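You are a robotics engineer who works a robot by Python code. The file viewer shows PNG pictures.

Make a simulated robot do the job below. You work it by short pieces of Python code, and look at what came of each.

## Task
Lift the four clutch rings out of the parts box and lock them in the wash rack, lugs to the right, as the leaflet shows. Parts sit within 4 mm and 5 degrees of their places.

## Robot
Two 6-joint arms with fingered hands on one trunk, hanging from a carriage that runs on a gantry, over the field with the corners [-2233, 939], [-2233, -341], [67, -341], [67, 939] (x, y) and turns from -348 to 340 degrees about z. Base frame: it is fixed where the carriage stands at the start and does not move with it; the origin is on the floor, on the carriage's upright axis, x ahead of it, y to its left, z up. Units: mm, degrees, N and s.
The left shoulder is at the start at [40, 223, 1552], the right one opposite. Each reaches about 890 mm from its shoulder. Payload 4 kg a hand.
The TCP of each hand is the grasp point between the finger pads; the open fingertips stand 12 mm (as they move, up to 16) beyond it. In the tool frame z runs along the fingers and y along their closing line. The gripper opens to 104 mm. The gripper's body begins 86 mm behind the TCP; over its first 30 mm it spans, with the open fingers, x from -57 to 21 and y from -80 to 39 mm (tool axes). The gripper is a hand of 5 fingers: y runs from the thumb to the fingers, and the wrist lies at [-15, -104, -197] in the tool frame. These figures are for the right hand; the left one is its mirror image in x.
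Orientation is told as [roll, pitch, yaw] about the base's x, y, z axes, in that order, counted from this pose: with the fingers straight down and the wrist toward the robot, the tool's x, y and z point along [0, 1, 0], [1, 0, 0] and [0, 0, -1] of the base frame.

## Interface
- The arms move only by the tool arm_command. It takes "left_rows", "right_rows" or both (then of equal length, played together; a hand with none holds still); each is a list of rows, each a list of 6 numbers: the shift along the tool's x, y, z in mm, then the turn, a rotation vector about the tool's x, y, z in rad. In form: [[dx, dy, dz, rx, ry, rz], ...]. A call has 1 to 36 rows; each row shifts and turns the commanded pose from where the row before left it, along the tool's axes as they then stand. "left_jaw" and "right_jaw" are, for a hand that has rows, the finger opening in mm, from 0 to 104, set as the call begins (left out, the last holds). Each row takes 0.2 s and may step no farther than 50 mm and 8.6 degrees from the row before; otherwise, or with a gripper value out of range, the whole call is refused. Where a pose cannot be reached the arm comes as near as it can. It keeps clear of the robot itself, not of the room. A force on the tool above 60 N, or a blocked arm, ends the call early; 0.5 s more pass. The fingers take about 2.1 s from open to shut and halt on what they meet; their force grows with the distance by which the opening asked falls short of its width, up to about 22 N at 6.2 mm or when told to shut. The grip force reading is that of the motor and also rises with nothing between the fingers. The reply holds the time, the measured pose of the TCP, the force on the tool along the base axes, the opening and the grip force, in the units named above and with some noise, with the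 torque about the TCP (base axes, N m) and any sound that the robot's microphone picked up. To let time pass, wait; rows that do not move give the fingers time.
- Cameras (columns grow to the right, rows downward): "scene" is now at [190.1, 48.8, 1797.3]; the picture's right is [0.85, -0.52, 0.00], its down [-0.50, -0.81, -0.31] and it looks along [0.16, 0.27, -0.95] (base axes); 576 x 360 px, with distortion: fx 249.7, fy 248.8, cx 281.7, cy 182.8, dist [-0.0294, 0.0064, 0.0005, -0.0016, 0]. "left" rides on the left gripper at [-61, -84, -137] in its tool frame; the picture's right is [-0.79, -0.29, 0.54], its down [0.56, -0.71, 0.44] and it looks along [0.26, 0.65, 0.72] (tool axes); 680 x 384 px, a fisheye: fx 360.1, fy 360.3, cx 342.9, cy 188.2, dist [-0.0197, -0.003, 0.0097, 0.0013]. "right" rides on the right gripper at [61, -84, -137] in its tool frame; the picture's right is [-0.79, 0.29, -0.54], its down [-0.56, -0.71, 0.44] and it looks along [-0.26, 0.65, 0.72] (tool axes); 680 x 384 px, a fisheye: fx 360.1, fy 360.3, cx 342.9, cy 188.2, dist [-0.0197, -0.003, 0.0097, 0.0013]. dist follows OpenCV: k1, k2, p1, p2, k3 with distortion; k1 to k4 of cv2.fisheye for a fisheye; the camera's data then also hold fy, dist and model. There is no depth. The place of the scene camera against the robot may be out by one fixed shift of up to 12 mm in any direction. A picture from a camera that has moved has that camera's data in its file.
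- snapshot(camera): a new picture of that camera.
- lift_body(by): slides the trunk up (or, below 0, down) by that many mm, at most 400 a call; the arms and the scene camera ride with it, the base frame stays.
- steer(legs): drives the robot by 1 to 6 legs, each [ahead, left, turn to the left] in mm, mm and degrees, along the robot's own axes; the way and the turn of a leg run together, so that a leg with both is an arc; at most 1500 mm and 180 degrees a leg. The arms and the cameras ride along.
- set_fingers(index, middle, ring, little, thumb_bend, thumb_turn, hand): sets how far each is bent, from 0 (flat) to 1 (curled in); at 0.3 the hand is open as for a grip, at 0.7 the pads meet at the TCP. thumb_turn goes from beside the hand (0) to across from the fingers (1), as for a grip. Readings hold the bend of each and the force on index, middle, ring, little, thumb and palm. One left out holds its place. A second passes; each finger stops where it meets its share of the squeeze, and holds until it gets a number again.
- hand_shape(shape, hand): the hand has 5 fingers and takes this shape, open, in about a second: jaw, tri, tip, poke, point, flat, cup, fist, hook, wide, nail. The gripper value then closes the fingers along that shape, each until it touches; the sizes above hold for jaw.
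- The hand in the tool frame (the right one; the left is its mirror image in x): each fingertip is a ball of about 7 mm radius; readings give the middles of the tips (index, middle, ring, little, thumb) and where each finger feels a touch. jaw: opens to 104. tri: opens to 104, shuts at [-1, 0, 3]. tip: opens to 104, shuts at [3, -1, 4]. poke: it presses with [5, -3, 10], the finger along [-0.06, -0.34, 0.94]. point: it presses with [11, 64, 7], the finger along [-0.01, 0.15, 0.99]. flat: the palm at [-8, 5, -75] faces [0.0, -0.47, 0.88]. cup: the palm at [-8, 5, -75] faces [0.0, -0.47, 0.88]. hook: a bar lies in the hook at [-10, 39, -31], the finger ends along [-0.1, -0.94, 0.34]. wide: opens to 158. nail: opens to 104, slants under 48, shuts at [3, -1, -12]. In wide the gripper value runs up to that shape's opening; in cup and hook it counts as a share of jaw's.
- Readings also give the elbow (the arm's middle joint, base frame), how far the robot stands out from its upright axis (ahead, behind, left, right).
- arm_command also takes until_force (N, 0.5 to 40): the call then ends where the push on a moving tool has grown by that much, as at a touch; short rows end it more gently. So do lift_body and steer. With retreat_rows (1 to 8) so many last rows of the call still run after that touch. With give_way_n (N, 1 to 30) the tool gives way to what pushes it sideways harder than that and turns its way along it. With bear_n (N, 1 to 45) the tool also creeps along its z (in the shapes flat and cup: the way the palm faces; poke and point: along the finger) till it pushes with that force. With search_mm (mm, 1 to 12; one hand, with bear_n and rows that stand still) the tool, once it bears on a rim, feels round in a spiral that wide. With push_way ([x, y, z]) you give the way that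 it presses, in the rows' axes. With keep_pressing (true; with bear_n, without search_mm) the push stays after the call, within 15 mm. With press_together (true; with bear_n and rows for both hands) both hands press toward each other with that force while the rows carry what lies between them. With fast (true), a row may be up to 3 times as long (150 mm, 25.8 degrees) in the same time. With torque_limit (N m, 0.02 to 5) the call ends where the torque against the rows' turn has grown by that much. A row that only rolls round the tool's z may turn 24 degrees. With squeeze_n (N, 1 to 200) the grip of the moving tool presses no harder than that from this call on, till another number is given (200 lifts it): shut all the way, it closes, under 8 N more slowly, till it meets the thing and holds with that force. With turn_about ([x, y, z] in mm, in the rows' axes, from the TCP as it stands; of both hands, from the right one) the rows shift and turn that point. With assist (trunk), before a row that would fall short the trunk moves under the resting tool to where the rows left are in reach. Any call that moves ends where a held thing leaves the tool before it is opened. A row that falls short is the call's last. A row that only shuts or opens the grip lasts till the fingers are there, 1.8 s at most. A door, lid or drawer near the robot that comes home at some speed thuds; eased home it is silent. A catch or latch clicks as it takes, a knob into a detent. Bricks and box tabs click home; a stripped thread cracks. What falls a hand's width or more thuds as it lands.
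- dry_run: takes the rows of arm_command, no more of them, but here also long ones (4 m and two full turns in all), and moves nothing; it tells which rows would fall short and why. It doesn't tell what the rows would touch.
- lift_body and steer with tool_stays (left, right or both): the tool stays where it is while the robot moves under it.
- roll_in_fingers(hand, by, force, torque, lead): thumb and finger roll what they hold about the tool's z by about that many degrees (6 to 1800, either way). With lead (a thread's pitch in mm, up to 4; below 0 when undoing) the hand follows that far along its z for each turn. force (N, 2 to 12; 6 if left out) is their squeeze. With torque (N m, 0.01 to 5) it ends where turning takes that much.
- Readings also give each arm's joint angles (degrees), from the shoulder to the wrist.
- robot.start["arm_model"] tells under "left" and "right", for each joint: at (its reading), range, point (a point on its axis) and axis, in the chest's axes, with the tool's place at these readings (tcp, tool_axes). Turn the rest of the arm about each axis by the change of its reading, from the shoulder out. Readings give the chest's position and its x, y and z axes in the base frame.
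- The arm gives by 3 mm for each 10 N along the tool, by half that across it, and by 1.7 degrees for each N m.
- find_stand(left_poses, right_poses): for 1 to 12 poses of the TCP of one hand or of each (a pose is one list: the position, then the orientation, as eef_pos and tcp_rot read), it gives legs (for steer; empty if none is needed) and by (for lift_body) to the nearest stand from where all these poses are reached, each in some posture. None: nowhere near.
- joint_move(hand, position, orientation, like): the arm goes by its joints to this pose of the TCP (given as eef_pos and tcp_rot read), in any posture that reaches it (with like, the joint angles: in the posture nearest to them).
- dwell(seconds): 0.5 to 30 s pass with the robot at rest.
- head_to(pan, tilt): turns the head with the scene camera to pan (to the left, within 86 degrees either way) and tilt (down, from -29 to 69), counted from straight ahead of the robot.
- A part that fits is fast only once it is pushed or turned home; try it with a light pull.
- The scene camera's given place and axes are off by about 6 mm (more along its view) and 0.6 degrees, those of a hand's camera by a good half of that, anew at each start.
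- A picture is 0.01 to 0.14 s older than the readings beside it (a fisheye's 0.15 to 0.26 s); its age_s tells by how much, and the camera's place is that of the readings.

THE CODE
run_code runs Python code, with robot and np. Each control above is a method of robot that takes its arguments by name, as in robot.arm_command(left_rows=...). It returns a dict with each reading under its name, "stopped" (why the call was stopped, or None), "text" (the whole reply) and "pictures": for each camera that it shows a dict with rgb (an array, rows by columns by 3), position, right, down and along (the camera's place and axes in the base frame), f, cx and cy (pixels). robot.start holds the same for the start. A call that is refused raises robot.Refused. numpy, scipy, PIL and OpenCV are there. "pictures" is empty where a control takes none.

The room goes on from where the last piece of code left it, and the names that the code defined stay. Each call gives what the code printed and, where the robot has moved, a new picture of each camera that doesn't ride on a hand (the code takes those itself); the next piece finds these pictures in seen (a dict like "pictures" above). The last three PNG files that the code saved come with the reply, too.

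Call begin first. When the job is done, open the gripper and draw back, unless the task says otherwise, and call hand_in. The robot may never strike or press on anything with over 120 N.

Request:
begin()

```text
The code runs in /workdir/runs/start0.
clock: 0.0
left_eef_pos: [430.8, 483.6, 1124.4]
left_tcp_rot: [0.0, -0.1, 0.1]
left_contact_force: [-0.1, 0.5, 0.3]
left_moment: [0.0, -0.01, -0.02]
left_finger_gap: 103.9
left_grip_force: 0.0
left_shape: jaw
left_bend: [0.3, 0.3, 0.3, 0.3, 0.3, 0.98]
left_finger forces: [0.0, 0.0, 0.0, 0.0, 0.0, 0.0]
left_fingertips: [[-11.3, 57.0, 3.2], [9.3, 58.3, 3.9], [31.0, 59.0, 0.1], [55.4, 54.7, -18.2], [-0.6, -57.9, 1.4]]
left_joint angles: [-18.2, 55.6, 0.0, 110.4, 38.7, -48.9, 22.4]
left_elbow: [7.1, 507.8, 1355.7]
right_eef_pos: [618.7, 63.7, 982.3]
right_tcp_rot: [0.0, 0.1, 0.0]
right_contact_force: [0.3, 0.5, -0.2]
right_moment: [0.01, 0.02, -0.02]
right_finger_gap: 103.7
right_grip_force: 0.1
right_shape: jaw
right_bend: [0.3, 0.3, 0.3, 0.3, 0.3, 0.98]
right_finger forces: [0.0, 0.0, 0.0, 0.0, 0.1, 0.0]
right_fingertips: [[10.3, 58.4, 2.3], [-10.7, 59.8, 4.4], [-31.3, 59.3, 0.3], [-55.1, 54.6, -18.3], [0.1, -59.6, 2.4]]
right_joint angles: [43.2, -20.0, 0.0, 23.2, 143.9, 35.3, -147.0]
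right_elbow: [281.3, -107.3, 1336.6]
trunk travel left (down, up): [-725.0, 75.0]
robot x, y, heading: [-0.6, -1.8, -0.0]
stands out: [695.0, 94.0, 584.0, 294.0]
chest position: [-1.0, 0.2, 1550.6]
chest axes: [[1.0, 0.0, 0.0], [0.0, 1.0, 0.0], [0.0, 0.0, 1.0]]
head pan, tilt: [58.4, 71.8]
at 0 s; pictures: scene
```

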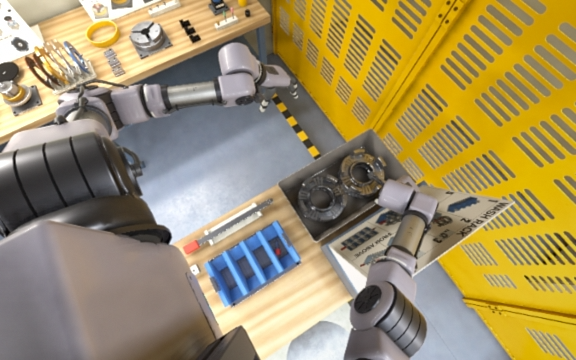

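```python
import numpy as np, cv2, json
from PIL import Image
print(robot.start.keys())
for k,v in robot.start.items():
    if k not in('pictures','text'): print(k, v)
p=robot.start['pictures']['scene']
print({k:(v if k!='rgb' else v.shape) for k,v in p.items()})
def save(img,name,s=2):
    im=Image.fromarray(img) if isinstance(img,np.ndarray) else img
    im=im.resize((int(im.width*s),int(im.height*s)),Image.LANCZOS); im.save(name)
save(p['rgb'],'s.png',3)
for c in ('left','right'):
    r=robot.snapshot(camera=c)
    q=r['pictures'][c]
    print({k:(v if k!='rgb' else v.shape) for k,v in q.items()})
    save(q['rgb'],c+'.png',2)
```

```text
dict_keys(['stopped', 'text', 'clock', 'left_eef_pos', 'left_tcp_rot', 'left_contact_force', 'left_moment', 'left_finger_gap', 'left_grip_force', 'left_shape', 'left_bend', 'left_finger forces', 'left_fingertips', 'left_joint angles', 'left_elbow', 'right_eef_pos', 'right_tcp_rot', 'right_contact_force', 'right_moment', 'right_finger_gap', 'right_grip_force', 'right_shape', 'right_bend', 'right_finger forces', 'right_fingertips', 'right_joint angles', 'right_elbow', 'trunk travel left (down, up)', 'robot x, y, heading', 'stands out', 'chest position', 'chest axes', 'head pan, tilt', 'pictures', 'arm_model'])
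stopped None
clock 0.0
left_eef_pos [430.8, 483.6, 1124.4]
left_tcp_rot [0.0, -0.1, 0.1]
left_contact_force [-0.1, 0.5, 0.3]
left_moment [0.0, -0.01, -0.02]
left_finger_gap 103.9
left_grip_force 0.0
left_shape jaw
left_bend [0.3, 0.3, 0.3, 0.3, 0.3, 0.98]
left_finger forces [0.0, 0.0, 0.0, 0.0, 0.0, 0.0]
left_fingertips [[-11.3, 57.0, 3.2], [9.3, 58.3, 3.9], [31.0, 59.0, 0.1], [55.4, 54.7, -18.2], [-0.6, -57.9, 1.4]]
left_joint angles [-18.2, 55.6, 0.0, 110.4, 38.7, -48.9, 22.4]
left_elbow [7.1, 507.8, 1355.7]
right_eef_pos [618.7, 63.7, 982.3]
right_tcp_rot [0.0, 0.1, 0.0]
right_contact_force [0.3, 0.5, -0.2]
right_moment [0.01, 0.02, -0.02]
right_finger_gap 103.7
right_grip_force 0.1
right_shape jaw
right_bend [0.3, 0.3, 0.3, 0.3, 0.3, 0.98]
right_finger forces [0.0, 0.0, 0.0, 0.0, 0.1, 0.0]
right_fingertips [[10.3, 58.4, 2.3], [-10.7, 59.8, 4.4], [-31.3, 59.3, 0.3], [-55.1, 54.6, -18.3], [0.1, -59.6, 2.4]]
right_joint angles [43.2, -20.0, 0.0, 23.2, 143.9, 35.3, -147.0]
right_elbow [281.3, -107.3, 1336.6]
trunk travel left (down, up) [-725.0, 75.0]
robot x, y, heading [-0.6, -1.8, -0.0]
stands out [695.0, 94.0, 584.0, 294.0]
chest position [-1.0, 0.2, 1550.6]
chest axes [[1.0, 0.0, 0.0], [0.0, 1.0, 0.0], [0.0, 0.0, 1.0]]
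head pan, tilt [58.4, 71.8]
arm_model {'left': {'at': [-18.18, 55.58, 0.0, 110.4, 38.67, -48.94, 22.42], 'range': [[-66.0, 170.0], [-23.0, 147.0], [0.0, 0.0], [2.0, 144.0], [-164.0, 164.0], [-115.0, 115.0], [-172.0, 172.0]], 'point': [[40.0, 152.3, 0.0], [40.0, 223.0, 0.0], [21.8, 308.2, -55.4], [8.1, 506.9, -194.2], [107.2, 501.9, -223.2], [326.2, 499.3, -230.9], [359.3, 499.3, -274.8]], 'axis': [[0.0, -1.0, 0.0], [0.9501, 0.0, -0.312], [0.0, 0.0, 0.0], [-0.2573, -0.5652, -0.7838], [-0.952, 0.2876, 0.1052], [-0.3046, -0.9244, -0.2295], [-0.6017, 0.0, 0.7987]], 'slides': [False, False, False, False, False, False, False], 'tcp': [430.6, 484.3, -428.1], 'tool_axes': [[0.0, 1.0, 0.0], [1.0, 0.0, -0.0001], [-0.0001, 0.0, -1.0]]}, 'right': {'at': [43.23, -20.04, 0.0, 23.18, 143.9, 35.33, -146.99], 'range': [[-66.0, 170.0], [-23.0, 147.0], [0.0, 0.0], [2.0, 144.0], [-164.0, 164.0], [-115.0, 115.0], [-172.0, 172.0]], 'point': [[40.0, -152.4, 0.0], [40.0, -223.0, 0.0], [106.4, -187.6, -70.6], [283.5, -105.1, -214.8], [357.7, -69.9, -277.6], [514.9, 48.8, -373.6], [548.0, 48.8, -417.6]], 'axis': [[0.0, -1.0, 0.0], [-0.7286, 0.0, -0.6849], [0.0, 0.0, 0.0], [0.2347, -0.9395, -0.2497], [0.8783, 0.315, -0.3597], [-0.435, 0.8386, -0.3279], [0.6018, -0.0001, -0.7986]], 'slides': [False, False, False, False, False, False, False], 'tcp': [619.4, 63.8, -570.9], 'tool_axes': [[0.0001, 1.0, -0.0001], [1.0, -0.0001, 0.0], [0.0, -0.0001, -1.0]]}}
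{'position': array([ 190.1,   48.8, 1797.3]), 'right': array([ 0.8513, -0.5247,  0.    ]), 'down': array([-0.4985, -0.8089, -0.3115]), 'along': array([ 0.1634,  0.2652, -0.9502]), 'f': 249.7, 'cx': 281.7, 'cy': 182.8, 'fy': 248.8, 'dist': array([-0.0294,  0.0064,  0.0005, -0.0016,  0.    ]), 'model': 'radial', 'age_s': 0.03, 'rgb': (360, 576, 3)}
{'position': array([ 347.3,  423. , 1260.8]), 'right': array([-0.2901, -0.7886, -0.5422]), 'down': array([-0.7061,  0.5588, -0.4348]), 'along': array([ 0.6459,  0.2568, -0.719 ]), 'f': 360.1, 'cx': 342.9, 'cy': 188.2, 'fy': 360.3, 'dist': array([-0.0197, -0.003 ,  0.0097,  0.0013]), 'model': 'fisheye', 'age_s': 0.169, 'rgb': (384, 680, 3)}
{'position': array([ 535.2,  125. , 1117.1]), 'right': array([ 0.2886, -0.7887,  0.5428]), 'down': array([-0.7063, -0.5581, -0.4355]), 'along': array([ 0.6465, -0.2576, -0.7181]), 'f': 360.1, 'cx': 342.9, 'cy': 188.2, 'fy': 360.3, 'dist': array([-0.0197, -0.003 ,  0.0097,  0.0013]), 'model': 'fisheye', 'age_s': 0.205, 'rgb': (384, 680, 3)}
at 0 s; pictures: s.png, left.png, right.png
```

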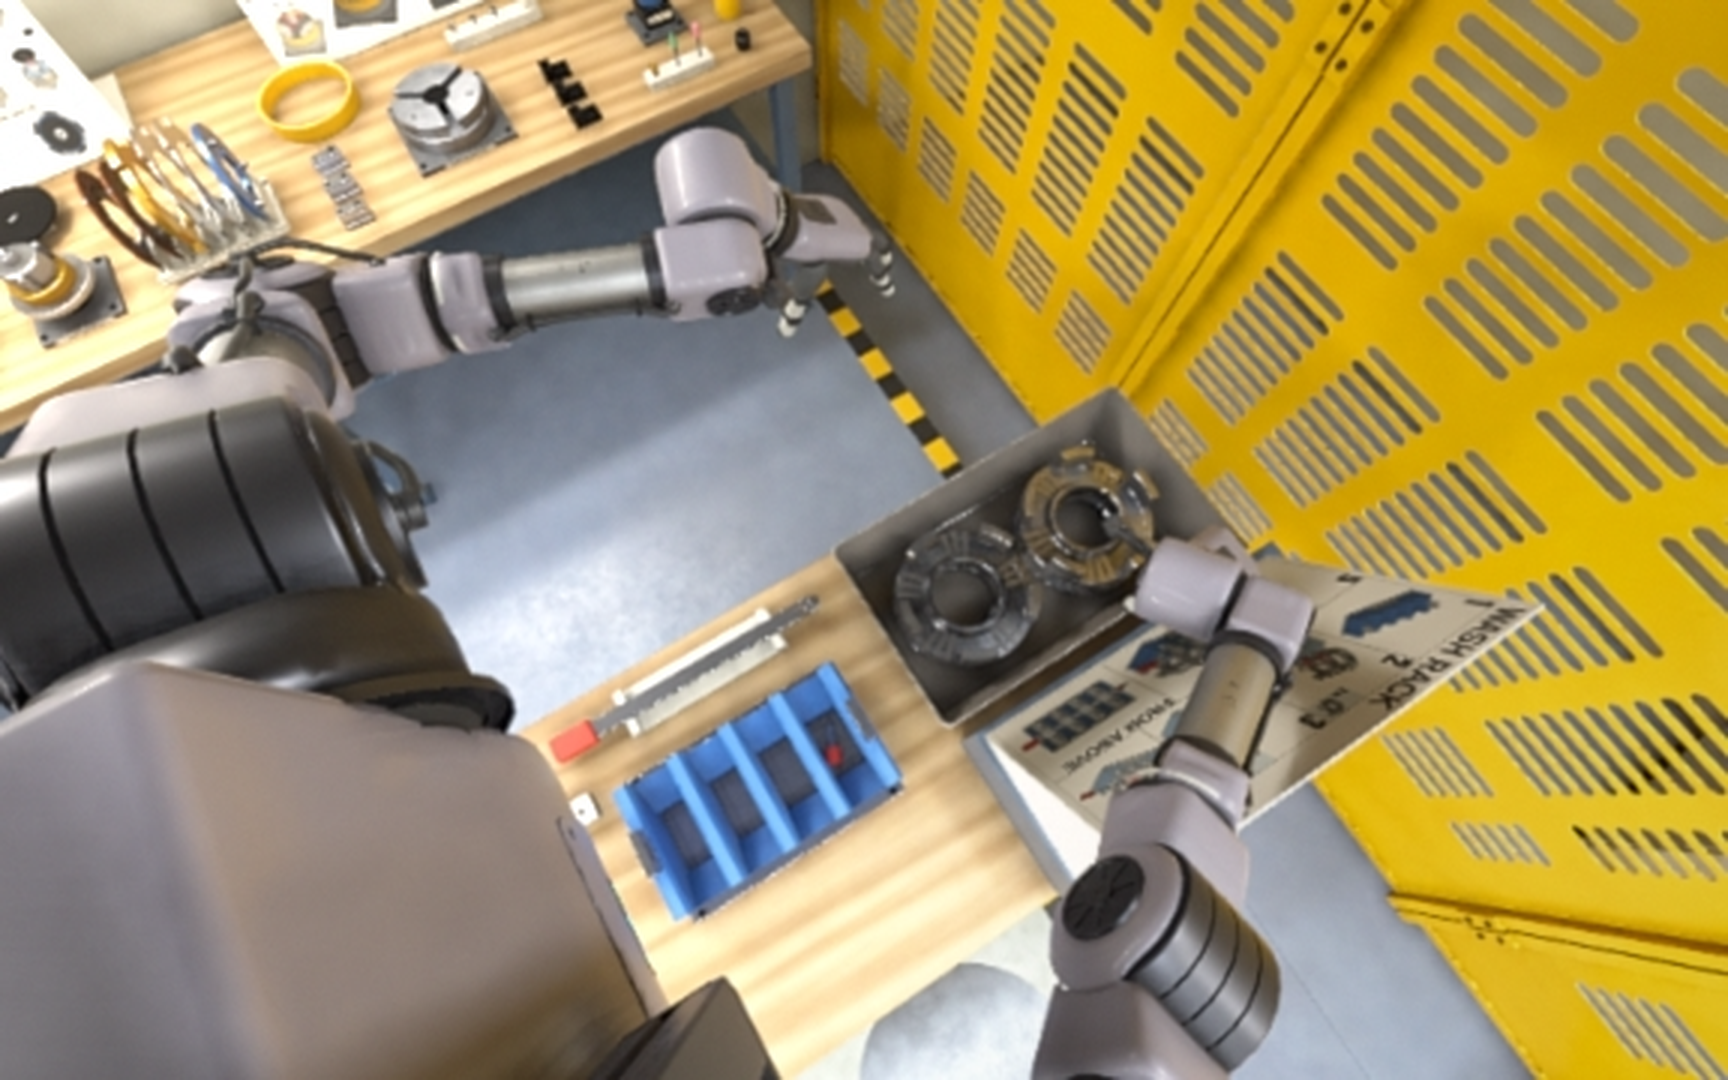

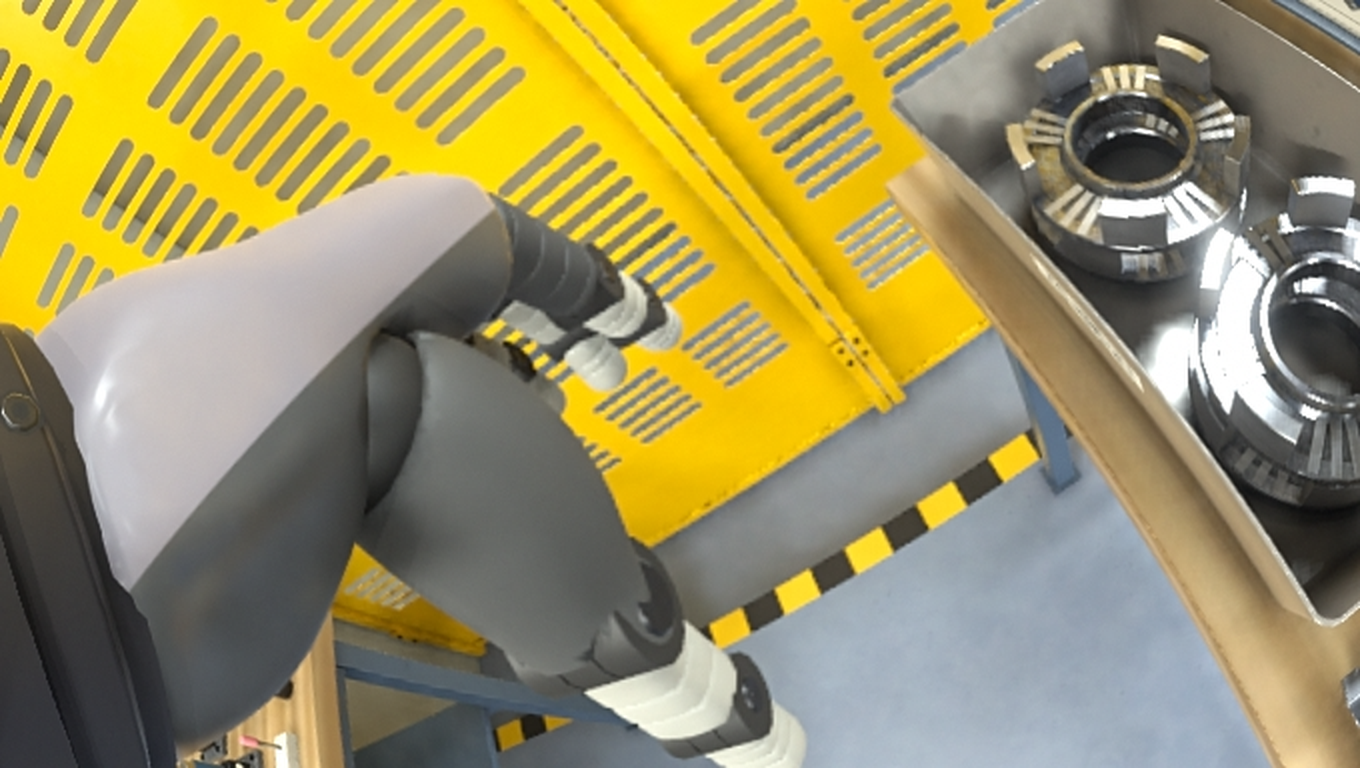

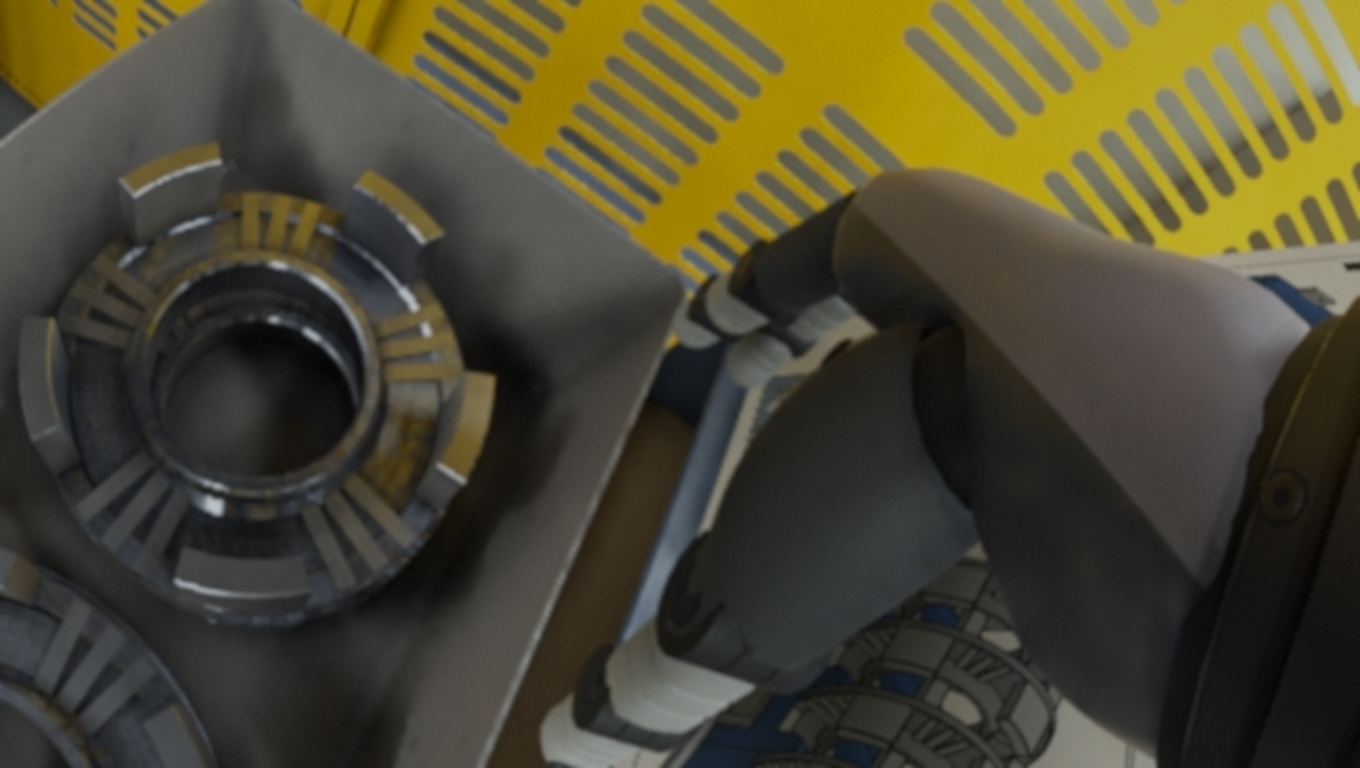

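```python
from scipy.spatial.transform import Rotation as Rot
def Kd(p):
    K=np.array([[p['f'],0,p['cx']],[0,p.get('fy',p['f']),p['cy']],[0,0,1.]]); return K,np.array(p['dist'],float)
def Rc(p): return np.stack([p['right'],p['down'],p['along']],1).astype(float)
def ray(p,u,v):
    K,d=Kd(p); pt=np.array([[[u,v]]],float)
    n=(cv2.fisheye.undistortPoints(pt,K,d) if p['model']=='fisheye' else cv2.undistortPoints(pt,K,d))[0,0]
    r=Rc(p)@np.array([n[0],n[1],1]); return r/np.linalg.norm(r)
def atz(p,u,v,z):
    r=ray(p,u,v); o=np.array(p['position']); return o+r*(z-o[2])/r[2]
def proj(p,P):
    P=np.atleast_2d(np.array(P,float)); K,d=Kd(p)
    c=(P-p['position'])@Rc(p)
    if p['model']=='fisheye':
        r=np.hypot(c[:,0],c[:,1]); th=np.arctan2(r,c[:,2]); td=th*(1+d[0]*th**2+d[1]*th**4+d[2]*th**6+d[3]*th**8)
        s=td/np.maximum(r,1e-9); return np.stack([K[0,0]*c[:,0]*s+K[0,2],K[1,1]*c[:,1]*s+K[1,2]],1)
    return cv2.projectPoints(c.reshape(-1,1,3),np.zeros(3),np.zeros(3),K,d)[0][:,0]
def tri(obs):
    A=np.zeros((3,3));b=np.zeros(3)
    for p,u,v in obs:
        r=ray(p,u,v);M=np.eye(3)-np.outer(r,r);A+=M;b+=M@p['position']
    X=np.linalg.solve(A,b)
    return X.round(1),[np.round(proj(p,X)[0]-[u,v],1).tolist() for p,u,v in obs]
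def snap(c):
    return robot.snapshot(camera=c)['pictures'][c]
S0=robot.start['pictures']['scene'];L0=snap('left');R0=snap('right')
print('box far-left corner',tri([(S0,1115/3,388/3),(L0,893/2,98/2)]))
print('box near-left corner',tri([(S0,835/3,552/3),(L0,1320/2,622/2)]))
print('ring centre',tri([(S0,1088/3,515/3),(L0,1130/2,143/2),(R0,255/2,372/2)]))
for n,(u,v) in dict(tabedge=(520,735),tabedge2=(835,560),tabfar=(1055,895),rack=(620,795),rack2=(830,662),rack3=(902,780),rack4=(680,918),rodh=(570,742),rodt=(818,600)).items():
    print(n,atz(S0,u/3,v/3,780).round())
```

```text
box far-left corner (array([784.4, 305.3, 896.5]), [[0.2, -0.5], [1.3, 0.5]])
box near-left corner (array([329.3, 307.9, 884. ]), [[-1.2, 0.2], [-0.9, -4.5]])
ring centre (array([647.4, 187.1, 858.9]), [[-2.5, -0.6], [-0.2, -1.7], [9.7, 0.3]])
tabedge [-139.  336.  780.]
tabedge2 [344. 325. 780.]
tabfar [ 349. -195.  780.]
rack [-60. 199. 780.]
rack2 [262. 204. 780.]
rack3 [261.  23. 780.]
rack4 [-62.  29. 780.]
rodh [-86. 293. 780.]
rodt [293. 288. 780.]
at 0 s; pictures: none, as the robot has not moved
```

```python
RB=np.array([[0,1,0],[1,0,0],[0,0,-1.]]).T
def rpy2R(r): return Rot.from_euler('xyz',r,degrees=True).as_matrix()@RB
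def R2rpy(R): return Rot.from_matrix(R@RB.T).as_euler('xyz',degrees=True)
ST={}
def upd(r):
    for k,v in r.items():
        if k not in('pictures',): ST[k]=v
    return r
upd(robot.start)
def pose(h): return np.array(ST[h+'_eef_pos'],float),rpy2R(ST[h+'_tcp_rot'])
def mkrows(p0,R0_,p1,R1,step=30,astep=6,n=None):
    rv=Rot.from_matrix(R0_.T@R1).as_rotvec()
    if n is None: n=int(max(1,np.ceil(np.linalg.norm(p1-p0)/step),np.ceil(np.degrees(np.linalg.norm(rv))/astep)))
    rows=[];R=R0_
    for i in range(n):
        rows.append([float(x) for x in list(R.T@((p1-p0)/n))+list(rv/n)])
        R=R@Rot.from_rotvec(rv/n).as_matrix()
    return rows
def show(h,r=None):
    r=r or ST
    print(h,'pos',r[h+'_eef_pos'],'rot',r[h+'_tcp_rot'],'F',r[h+'_contact_force'],'M',r[h+'_moment'],'gap',r[h+'_finger_gap'],'gf',r[h+'_grip_force'],'J',r[h+'_joint angles'],'stopped',r.get('stopped'))
def go(h,p=None,R=None,d=None,step=30,astep=6,jaw=None,hold=0,quiet=False,dry=False,**kw):
    p0,R0_=pose(h)
    p1=p0+np.array(d,float) if d is not None else (p0 if p is None else np.array(p,float))
    R1=R0_ if R is None else (np.array(R) if np.ndim(R)==2 else rpy2R(R))
    rows=mkrows(p0,R0_,p1,R1,step,astep)+[[0.]*6]*hold
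    if dry:
        r=robot.dry_run(**{h+'_rows':rows[:36]}); print(r['text']); return r
    for i in range(0,len(rows),36):
        a={h+'_rows':rows[i:i+36]}
        if jaw is not None: a[h+'_jaw']=jaw
        r=upd(robot.arm_command(**a,**kw))
        if r['stopped']: break
    if not quiet: show(h,r)
    return r
r=go('right',d=[-60,70,130]); print(r['text'])
```

```text
right pos [618.8, 63.6, 982.4] rot [0.0, 0.1, 0.0] F [0.5, -0.2, 1.1] M [0.0, 0.01, 0.03] gap 103.7 gf 0.0 J [43.2, -20.0, 0.0, 23.2, 143.9, 35.3, -147.0] stopped None
clock: 0.3
left_eef_pos: [430.7, 483.7, 1124.3]
left_tcp_rot: [0.0, -0.1, 0.1]
left_contact_force: [0.3, 0.0, -0.6]
left_moment: [0.01, -0.01, 0.0]
left_finger_gap: 103.9
left_grip_force: 0.1
left_shape: jaw
left_bend: [0.3, 0.3, 0.3, 0.3, 0.3, 0.98]
left_finger forces: [0.0, 0.0, 0.1, 0.0, 0.1, 0.1]
left_fingertips: [[-11.3, 57.0, 3.2], [9.3, 58.3, 3.9], [31.0, 59.0, 0.1], [55.4, 54.7, -18.2], [-0.6, -57.9, 1.4]]
left_joint angles: [-18.2, 55.6, 0.0, 110.4, 38.7, -48.9, 22.4]
left_elbow: [7.1, 507.8, 1355.7]
right_eef_pos: [618.8, 63.6, 982.4]
right_tcp_rot: [0.0, 0.1, 0.0]
right_contact_force: [0.5, -0.2, 1.1]
right_moment: [0.0, 0.01, 0.03]
right_finger_gap: 103.7
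right_grip_force: 0.0
right_shape: jaw
right_bend: [0.3, 0.3, 0.3, 0.3, 0.3, 0.98]
right_finger forces: [0.1, 0.1, 0.0, 0.0, 0.0, 0.0]
right_fingertips: [[10.3, 58.4, 2.3], [-10.7, 59.8, 4.4], [-31.3, 59.3, 0.3], [-55.1, 54.6, -18.3], [0.1, -59.6, 2.4]]
right_joint angles: [43.2, -20.0, 0.0, 23.2, 143.9, 35.3, -147.0]
right_elbow: [282.4, -103.8, 1339.5]
right hand out of reach, approached as far as the arm can: row 1 (row 1: the arm would meet the robot's body; short by 27.0 mm and 0.0 degrees)
right joints allow a turn about the tool's z of: [0.0, -10.0]
trunk travel left (down, up): [-725.0, 75.0]
robot x, y, heading: [-0.6, -1.8, -0.0]
stands out: [695.0, 94.0, 584.0, 294.0]
chest position: [-1.0, 0.2, 1550.6]
chest axes: [[1.0, 0.0, 0.0], [0.0, 1.0, 0.0], [0.0, 0.0, 1.0]]
head pan, tilt: [58.4, 71.8]
at 0 s; pictures: scene
```

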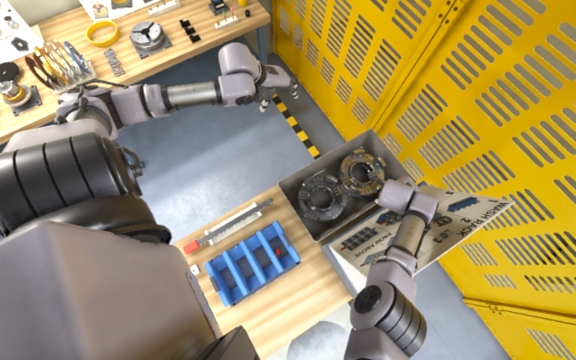

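```python
r=upd(robot.lift_body(by=70)); show('right'); 
r=upd(robot.steer(legs=[[0,300,0]])); show('right');show('left'); print(r['robot x, y, heading'],r['chest position'])
r=upd(robot.head_to(pan=-35,tilt=55))
S1=snap('scene'); save(S1['rgb'],'s.png',3)
R1=snap('right'); save(R1['rgb'],'r.png',2)
```

```text
right pos [618.8, 63.8, 1050.2] rot [0.0, 0.1, 0.0] F [-0.6, 0.3, -0.3] M [0.0, -0.07, -0.04] gap 103.6 gf 0.0 J [43.4, -20.0, 0.0, 22.7, 143.7, 35.1, -146.7] stopped None
right pos [620.3, 361.4, 1051.0] rot [0.0, 0.1, 0.0] F [-1.7, 0.0, -0.2] M [0.04, 0.02, -0.01] gap 103.6 gf 0.0 J [44.2, -20.0, 0.0, 21.3, 143.3, 34.6, -145.9] stopped None
left pos [430.1, 782.7, 1193.6] rot [0.0, -0.1, 0.1] F [0.3, 0.6, -0.9] M [0.01, 0.02, -0.01] gap 103.9 gf 0.0 J [-18.1, 55.5, 0.0, 110.3, 38.7, -49.0, 22.2] stopped None
[-1.2, 296.3, -0.1] [0.2, 297.0, 1621.6]
at 6 s; pictures: scene, s.png, r.png
```

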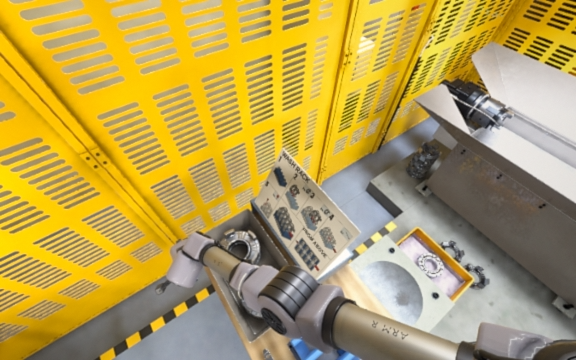

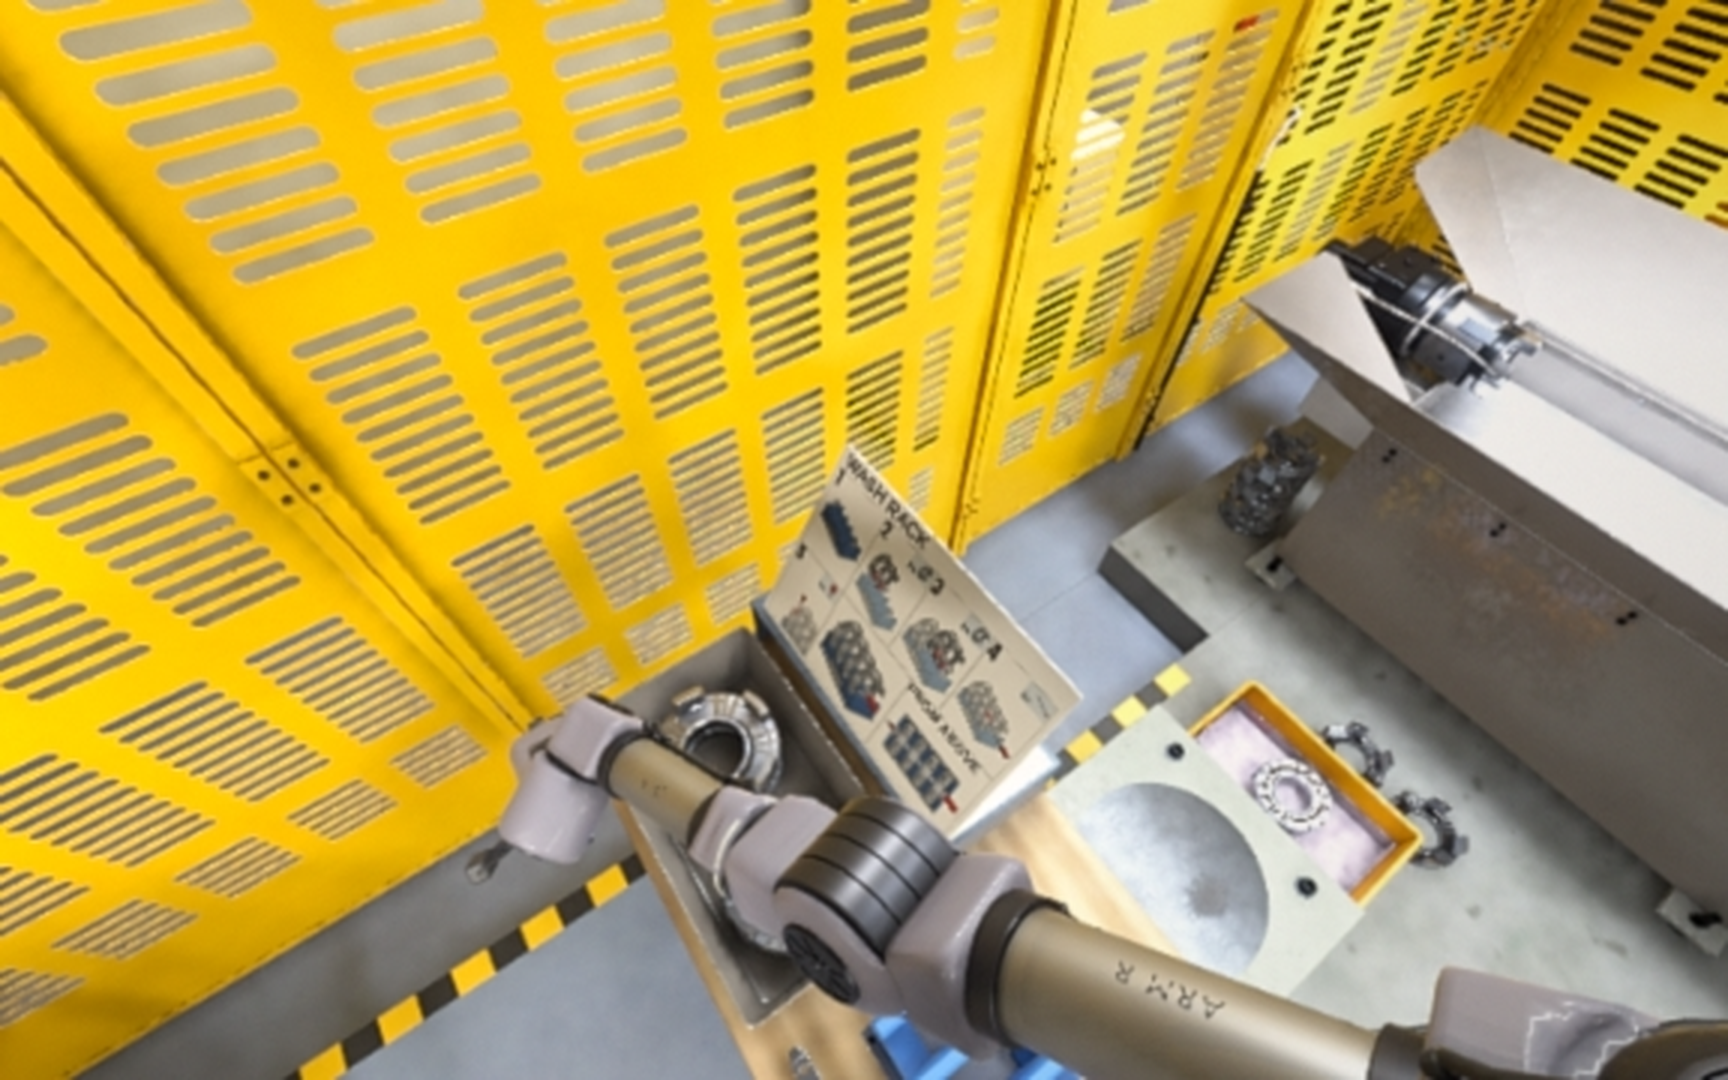

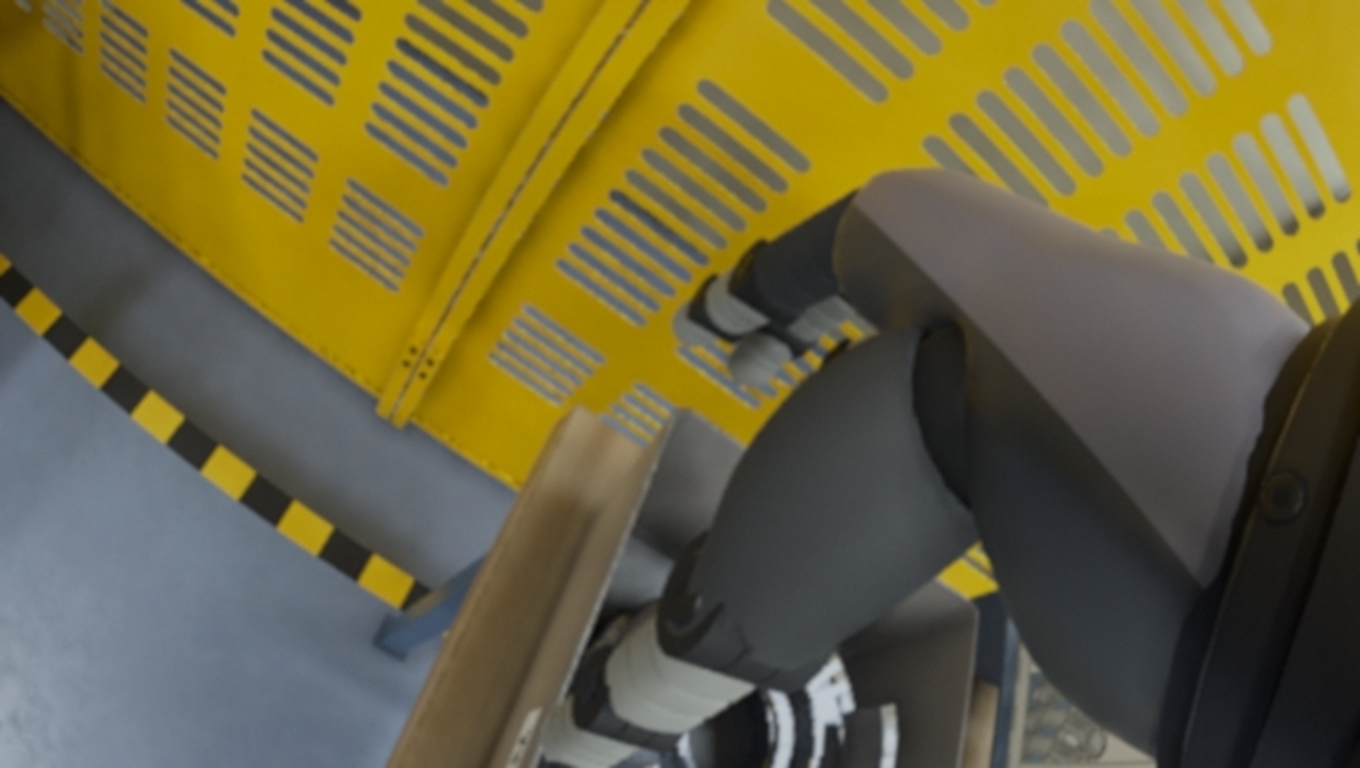

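```python
from scipy.optimize import least_squares
AM=robot.start['arm_model']
def rotm(a,t):
    x,y,z=a;c=np.cos(t);s=np.sin(t);C=1-c
    return np.array([[c+x*x*C,x*y*C-z*s,x*z*C+y*s],[y*x*C+z*s,c+y*y*C,y*z*C-x*s],[z*x*C-y*s,z*y*C+x*s,c+z*z*C]])
AX={h:[np.array(a)/max(np.linalg.norm(a),1e-9) for a in AM[h]['axis']] for h in AM}
PT={h:np.array(AM[h]['point'],float) for h in AM}
def fk_c(h,q):
    m=AM[h];R=np.eye(3);t=np.zeros(3);pts=[]
    for i in range(7):
        pts.append(R@PT[h][i]+t)
        if i==2: continue
        Ri=rotm(AX[h][i],np.radians(q[i]-m['at'][i]));ti=PT[h][i]-Ri@PT[h][i]
        t=R@ti+t;R=R@Ri
    return R@np.array(m['tcp'])+t,R@np.array(m['tool_axes']).T,np.array(pts)
def chest(): return np.array(ST['chest position'],float),np.array(ST['chest axes'],float).T
def mkchest(x,y,z,hd): return np.array([x,y,z],float),rotm([0,0,1],np.radians(hd))
def fk(h,q,ch=None):
    c,A=ch or chest();p,R,pts=fk_c(h,q);return A@p+c,A@R,pts@A.T+c
IDX=[0,1,3,4,5,6]
def ik1(h,p,R,q0,ch=None):
    rg=np.array(AM[h]['range'],float)[IDX]
    def f(x):
        q=np.zeros(7);q[IDX]=x;pp,RR,_=fk(h,q,ch)
        return np.r_[pp-p,Rot.from_matrix(R.T@RR).as_rotvec()*300]
    x0=np.clip(np.array(q0,float)[IDX],rg[:,0]+.01,rg[:,1]-.01)
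    s=least_squares(f,x0,bounds=(rg[:,0],rg[:,1]),max_nfev=40)
    q=np.zeros(7);q[IDX]=s.x;return q,np.linalg.norm(s.fun)
def margin(h,q):
    rg=np.array(AM[h]['range'],float)[IDX];x=np.array(q)[IDX];return np.minimum(x-rg[:,0],rg[:,1]-x).min()
def ikall(h,p,R,ch=None,n=12):
    rg=np.array(AM[h]['range'],float);out=[];rs=np.random.RandomState(1)
    for i in range(n):
        q0=rg[:,0]+(rg[:,1]-rg[:,0])*(0.1+0.8*rs.rand(7))
        q,e=ik1(h,p,R,q0,ch)
        if e<1 and not any(np.abs(q-o).max()<2 for o in out): out.append(q)
    return out
for h in('left','right'):
    p,R,pts=fk(h,ST[h+'_joint angles']);print(p.round(1),R2rpy(R).round(1),ST[h+'_eef_pos'],pts.round())
print(tri([(S0,1545/3,605/3),(S1,848/3,445/3)]))
print(tri([(S0,1240/3,828/3),(S1,1083/3,697/3)]))
print(tri([(S0,980/3,735/3),(S1,950/3,838/3)]))
print(tri([(S0,1115/3,388/3),(L0,893/2,98/2),(R1,682/2,408/2)]))
print('table corner',tri([(L0,887/2,187/2),(R1,578/2,407/2)]))
import time
```

```text
[ 430.8  782.2 1193.1] [0. 0. 0.] [430.1, 783.1, 1193.7] [[  40.  450. 1622.]
 [  40.  520. 1622.]
 [  22.  606. 1566.]
 [   8.  804. 1427.]
 [ 108.  799. 1398.]
 [ 327.  797. 1390.]
 [ 360.  797. 1346.]]
[ 619.7  361.2 1049.8] [-0. -0.  0.] [618.8, 360.8, 1049.9] [[  40.  145. 1622.]
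 [  40.   74. 1622.]
 [ 108.  110. 1552.]
 [ 287.  192. 1411.]
 [ 360.  227. 1347.]
 [ 515.  346. 1247.]
 [ 548.  346. 1203.]]
(array([ 765.4, -132. , 1190.8]), [[-4.8, 0.1], [0.2, -2.4]])
(array([ 334.6,  -53.6, 1371.7]), [[-22.8, -5.1], [1.9, -14.4]])
(array([339.4,  23.9, 986.6]), [[-0.7, 0.2], [-0.2, -0.7]])
(array([786.8, 306.9, 891.5]), [[-0.0, -0.5], [0.9, 2.6], [3.5, -0.7]])
table corner (array([813.7, 343. , 792.9]), [[-0.3, 0.3], [0.5, 0.1]])
at 6 s; pictures: none, as the robot has not moved
```

```python
r=upd(robot.head_to(pan=70,tilt=45))
S2=snap('scene'); save(S2['rgb'],'s.png',3)
r=upd(robot.head_to(pan=-80,tilt=60))
S3=snap('scene'); save(S3['rgb'],'s3.png',3)
```

```text
at 11 s; pictures: scene, s.png, s3.png
```

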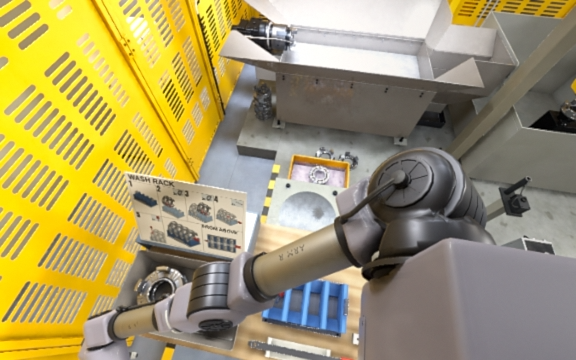

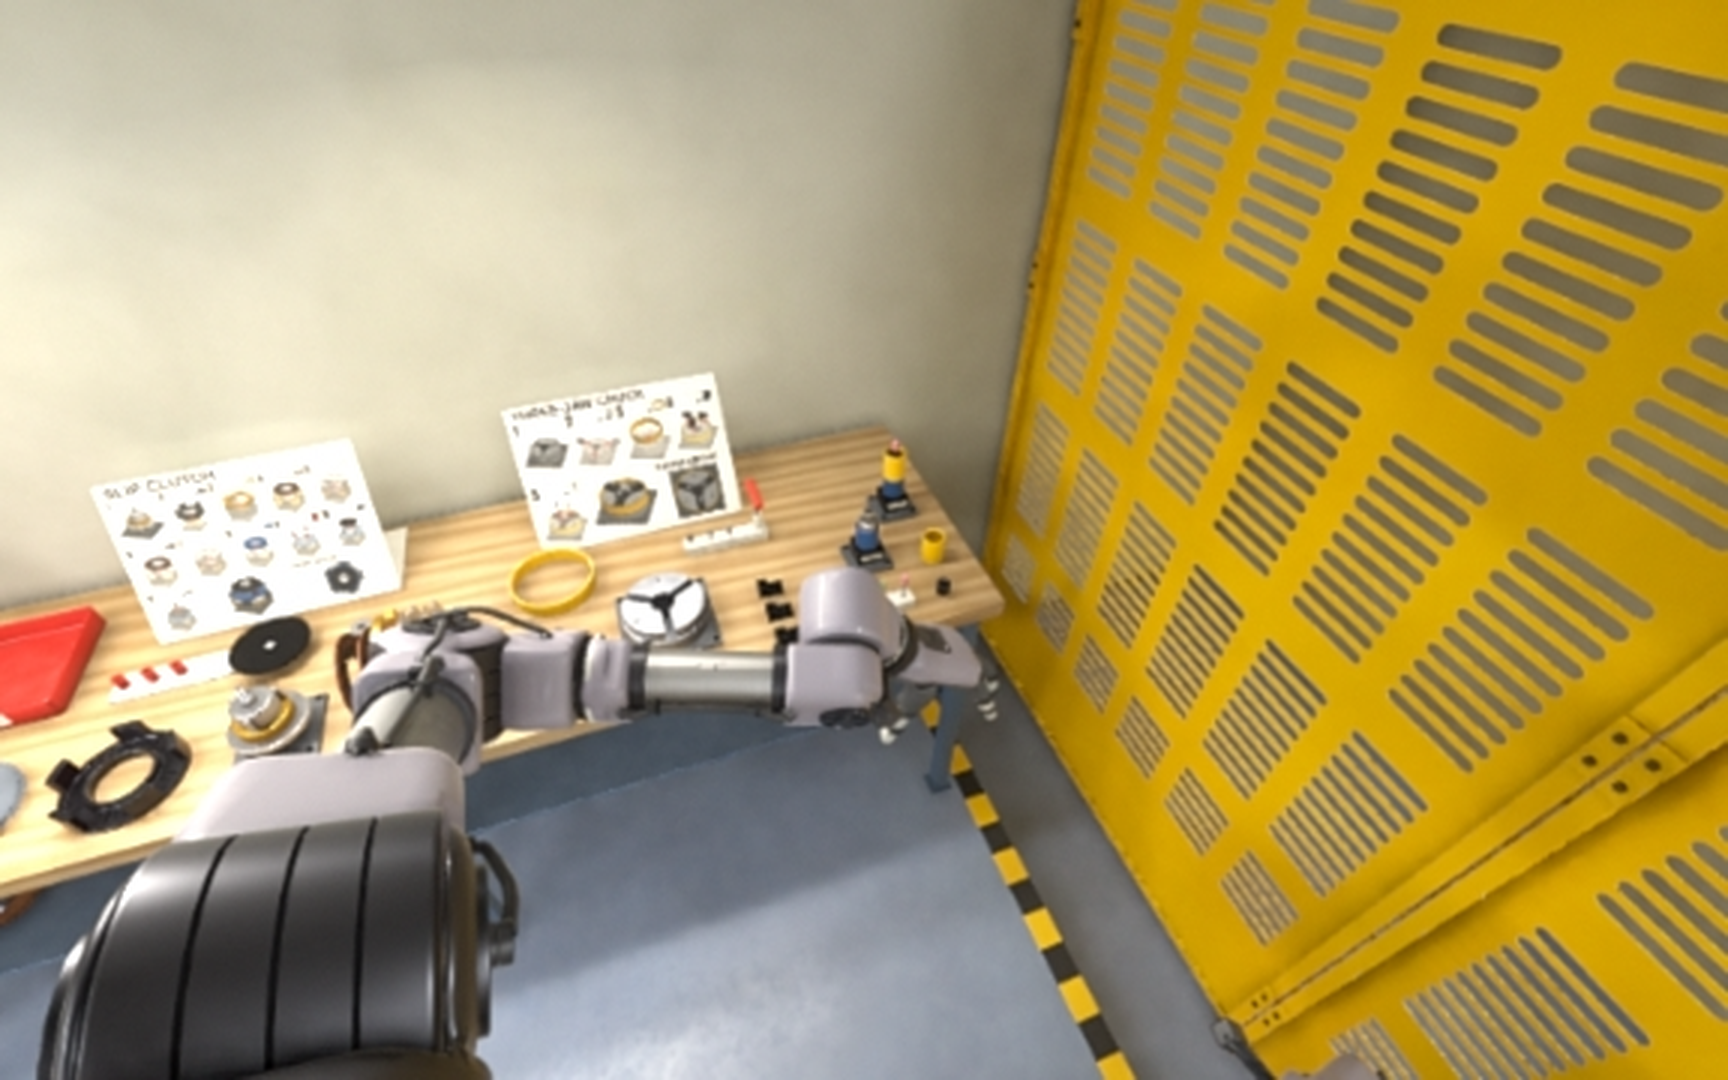

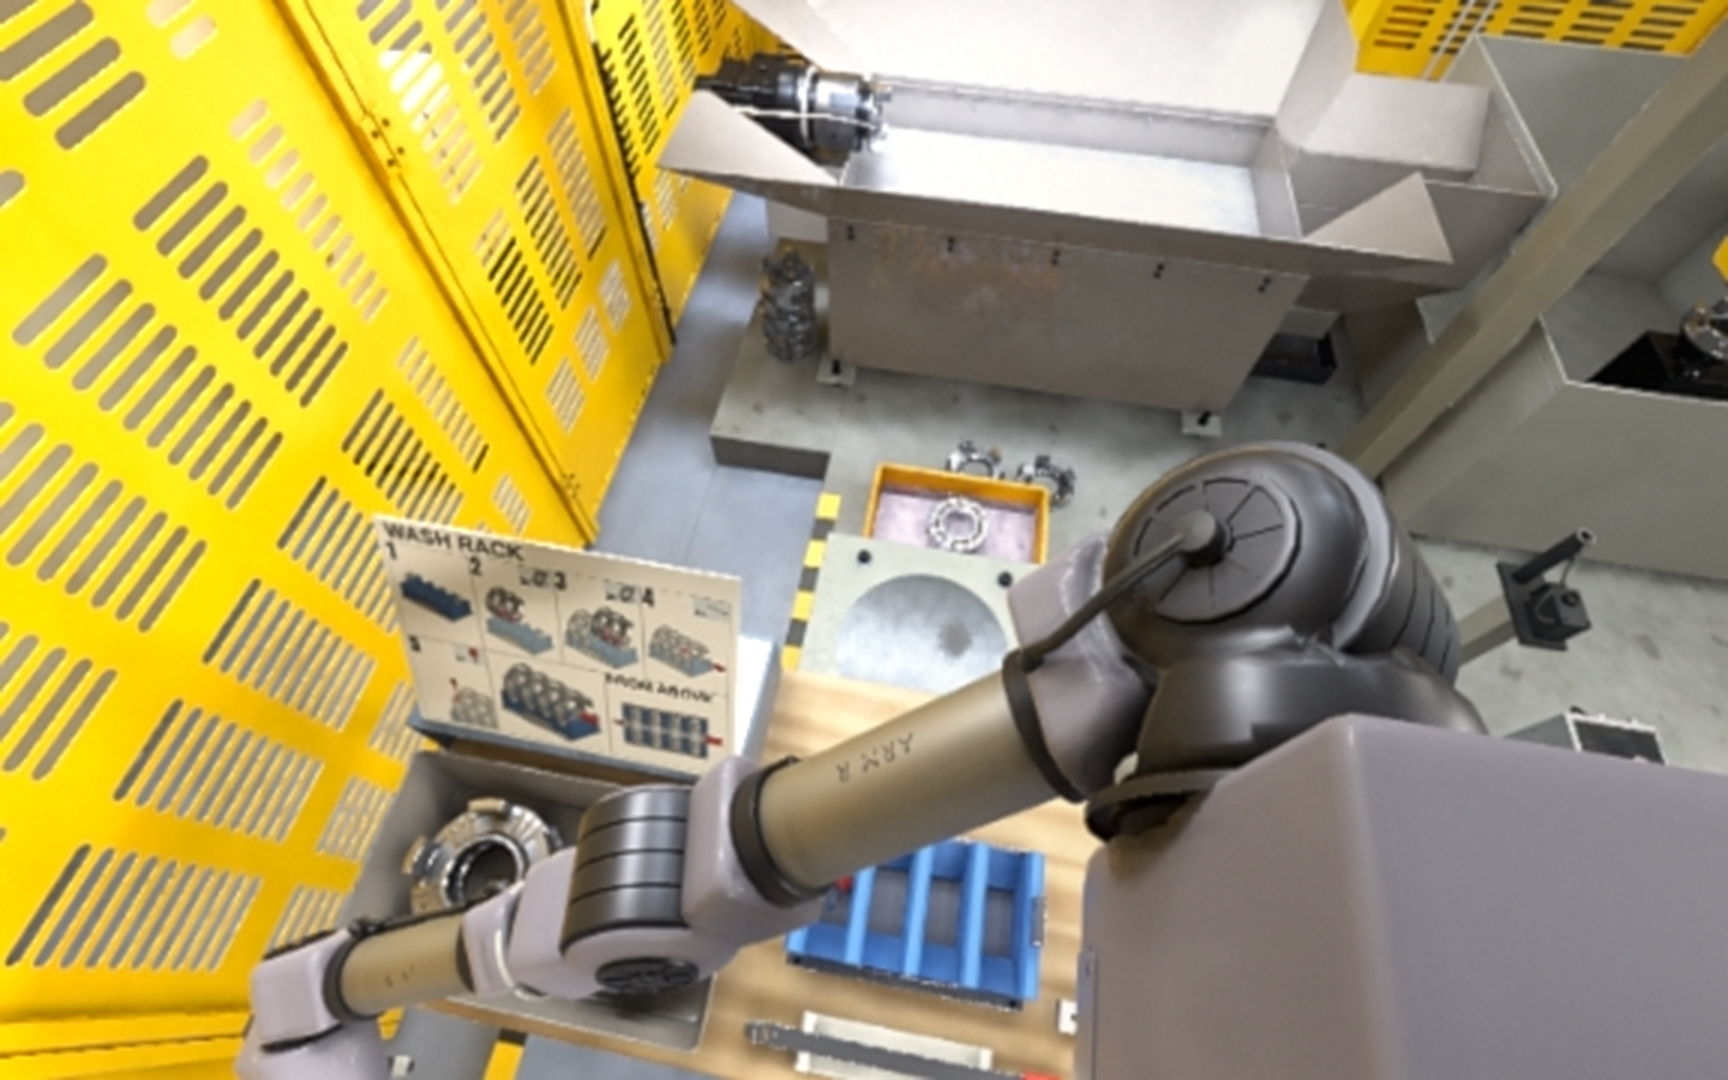

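```python
print(atz(S2,545/3,548/3,793), atz(S2,1003/3,605/3,793))
r=upd(robot.steer(legs=[[0,350,0],[0,0,-90]])); show('right');show('left'); print(r['robot x, y, heading'],r['chest position'])
r=upd(robot.head_to(pan=20,tilt=55))
S4=snap('scene'); save(S4['rgb'],'s.png',3)
L4=snap('left'); save(L4['rgb'],'l.png',2)
```

```text
[ -21.02335319 1650.68724574  793.        ] [ 809.54410905 1179.84147547  793.        ]
right pos [58.0, 28.5, 1050.8] rot [0.2, 0.1, -90.5] F [0.0, -1.2, 0.8] M [0.0, -0.05, 0.0] gap 103.6 gf 0.1 J [44.2, -20.0, 0.0, 21.3, 143.4, 34.6, -145.9] stopped None
left pos [481.3, 214.6, 1192.4] rot [0.1, 0.1, -90.4] F [0.0, 0.6, -0.6] M [0.01, 0.02, 0.01] gap 103.6 gf 0.1 J [-18.0, 55.4, 0.0, 110.3, 38.7, -49.1, 22.2] stopped None
[0.7, 648.6, -90.4] [0.0, 648.6, 1621.8]
at 19 s; pictures: scene, s.png, l.png
```

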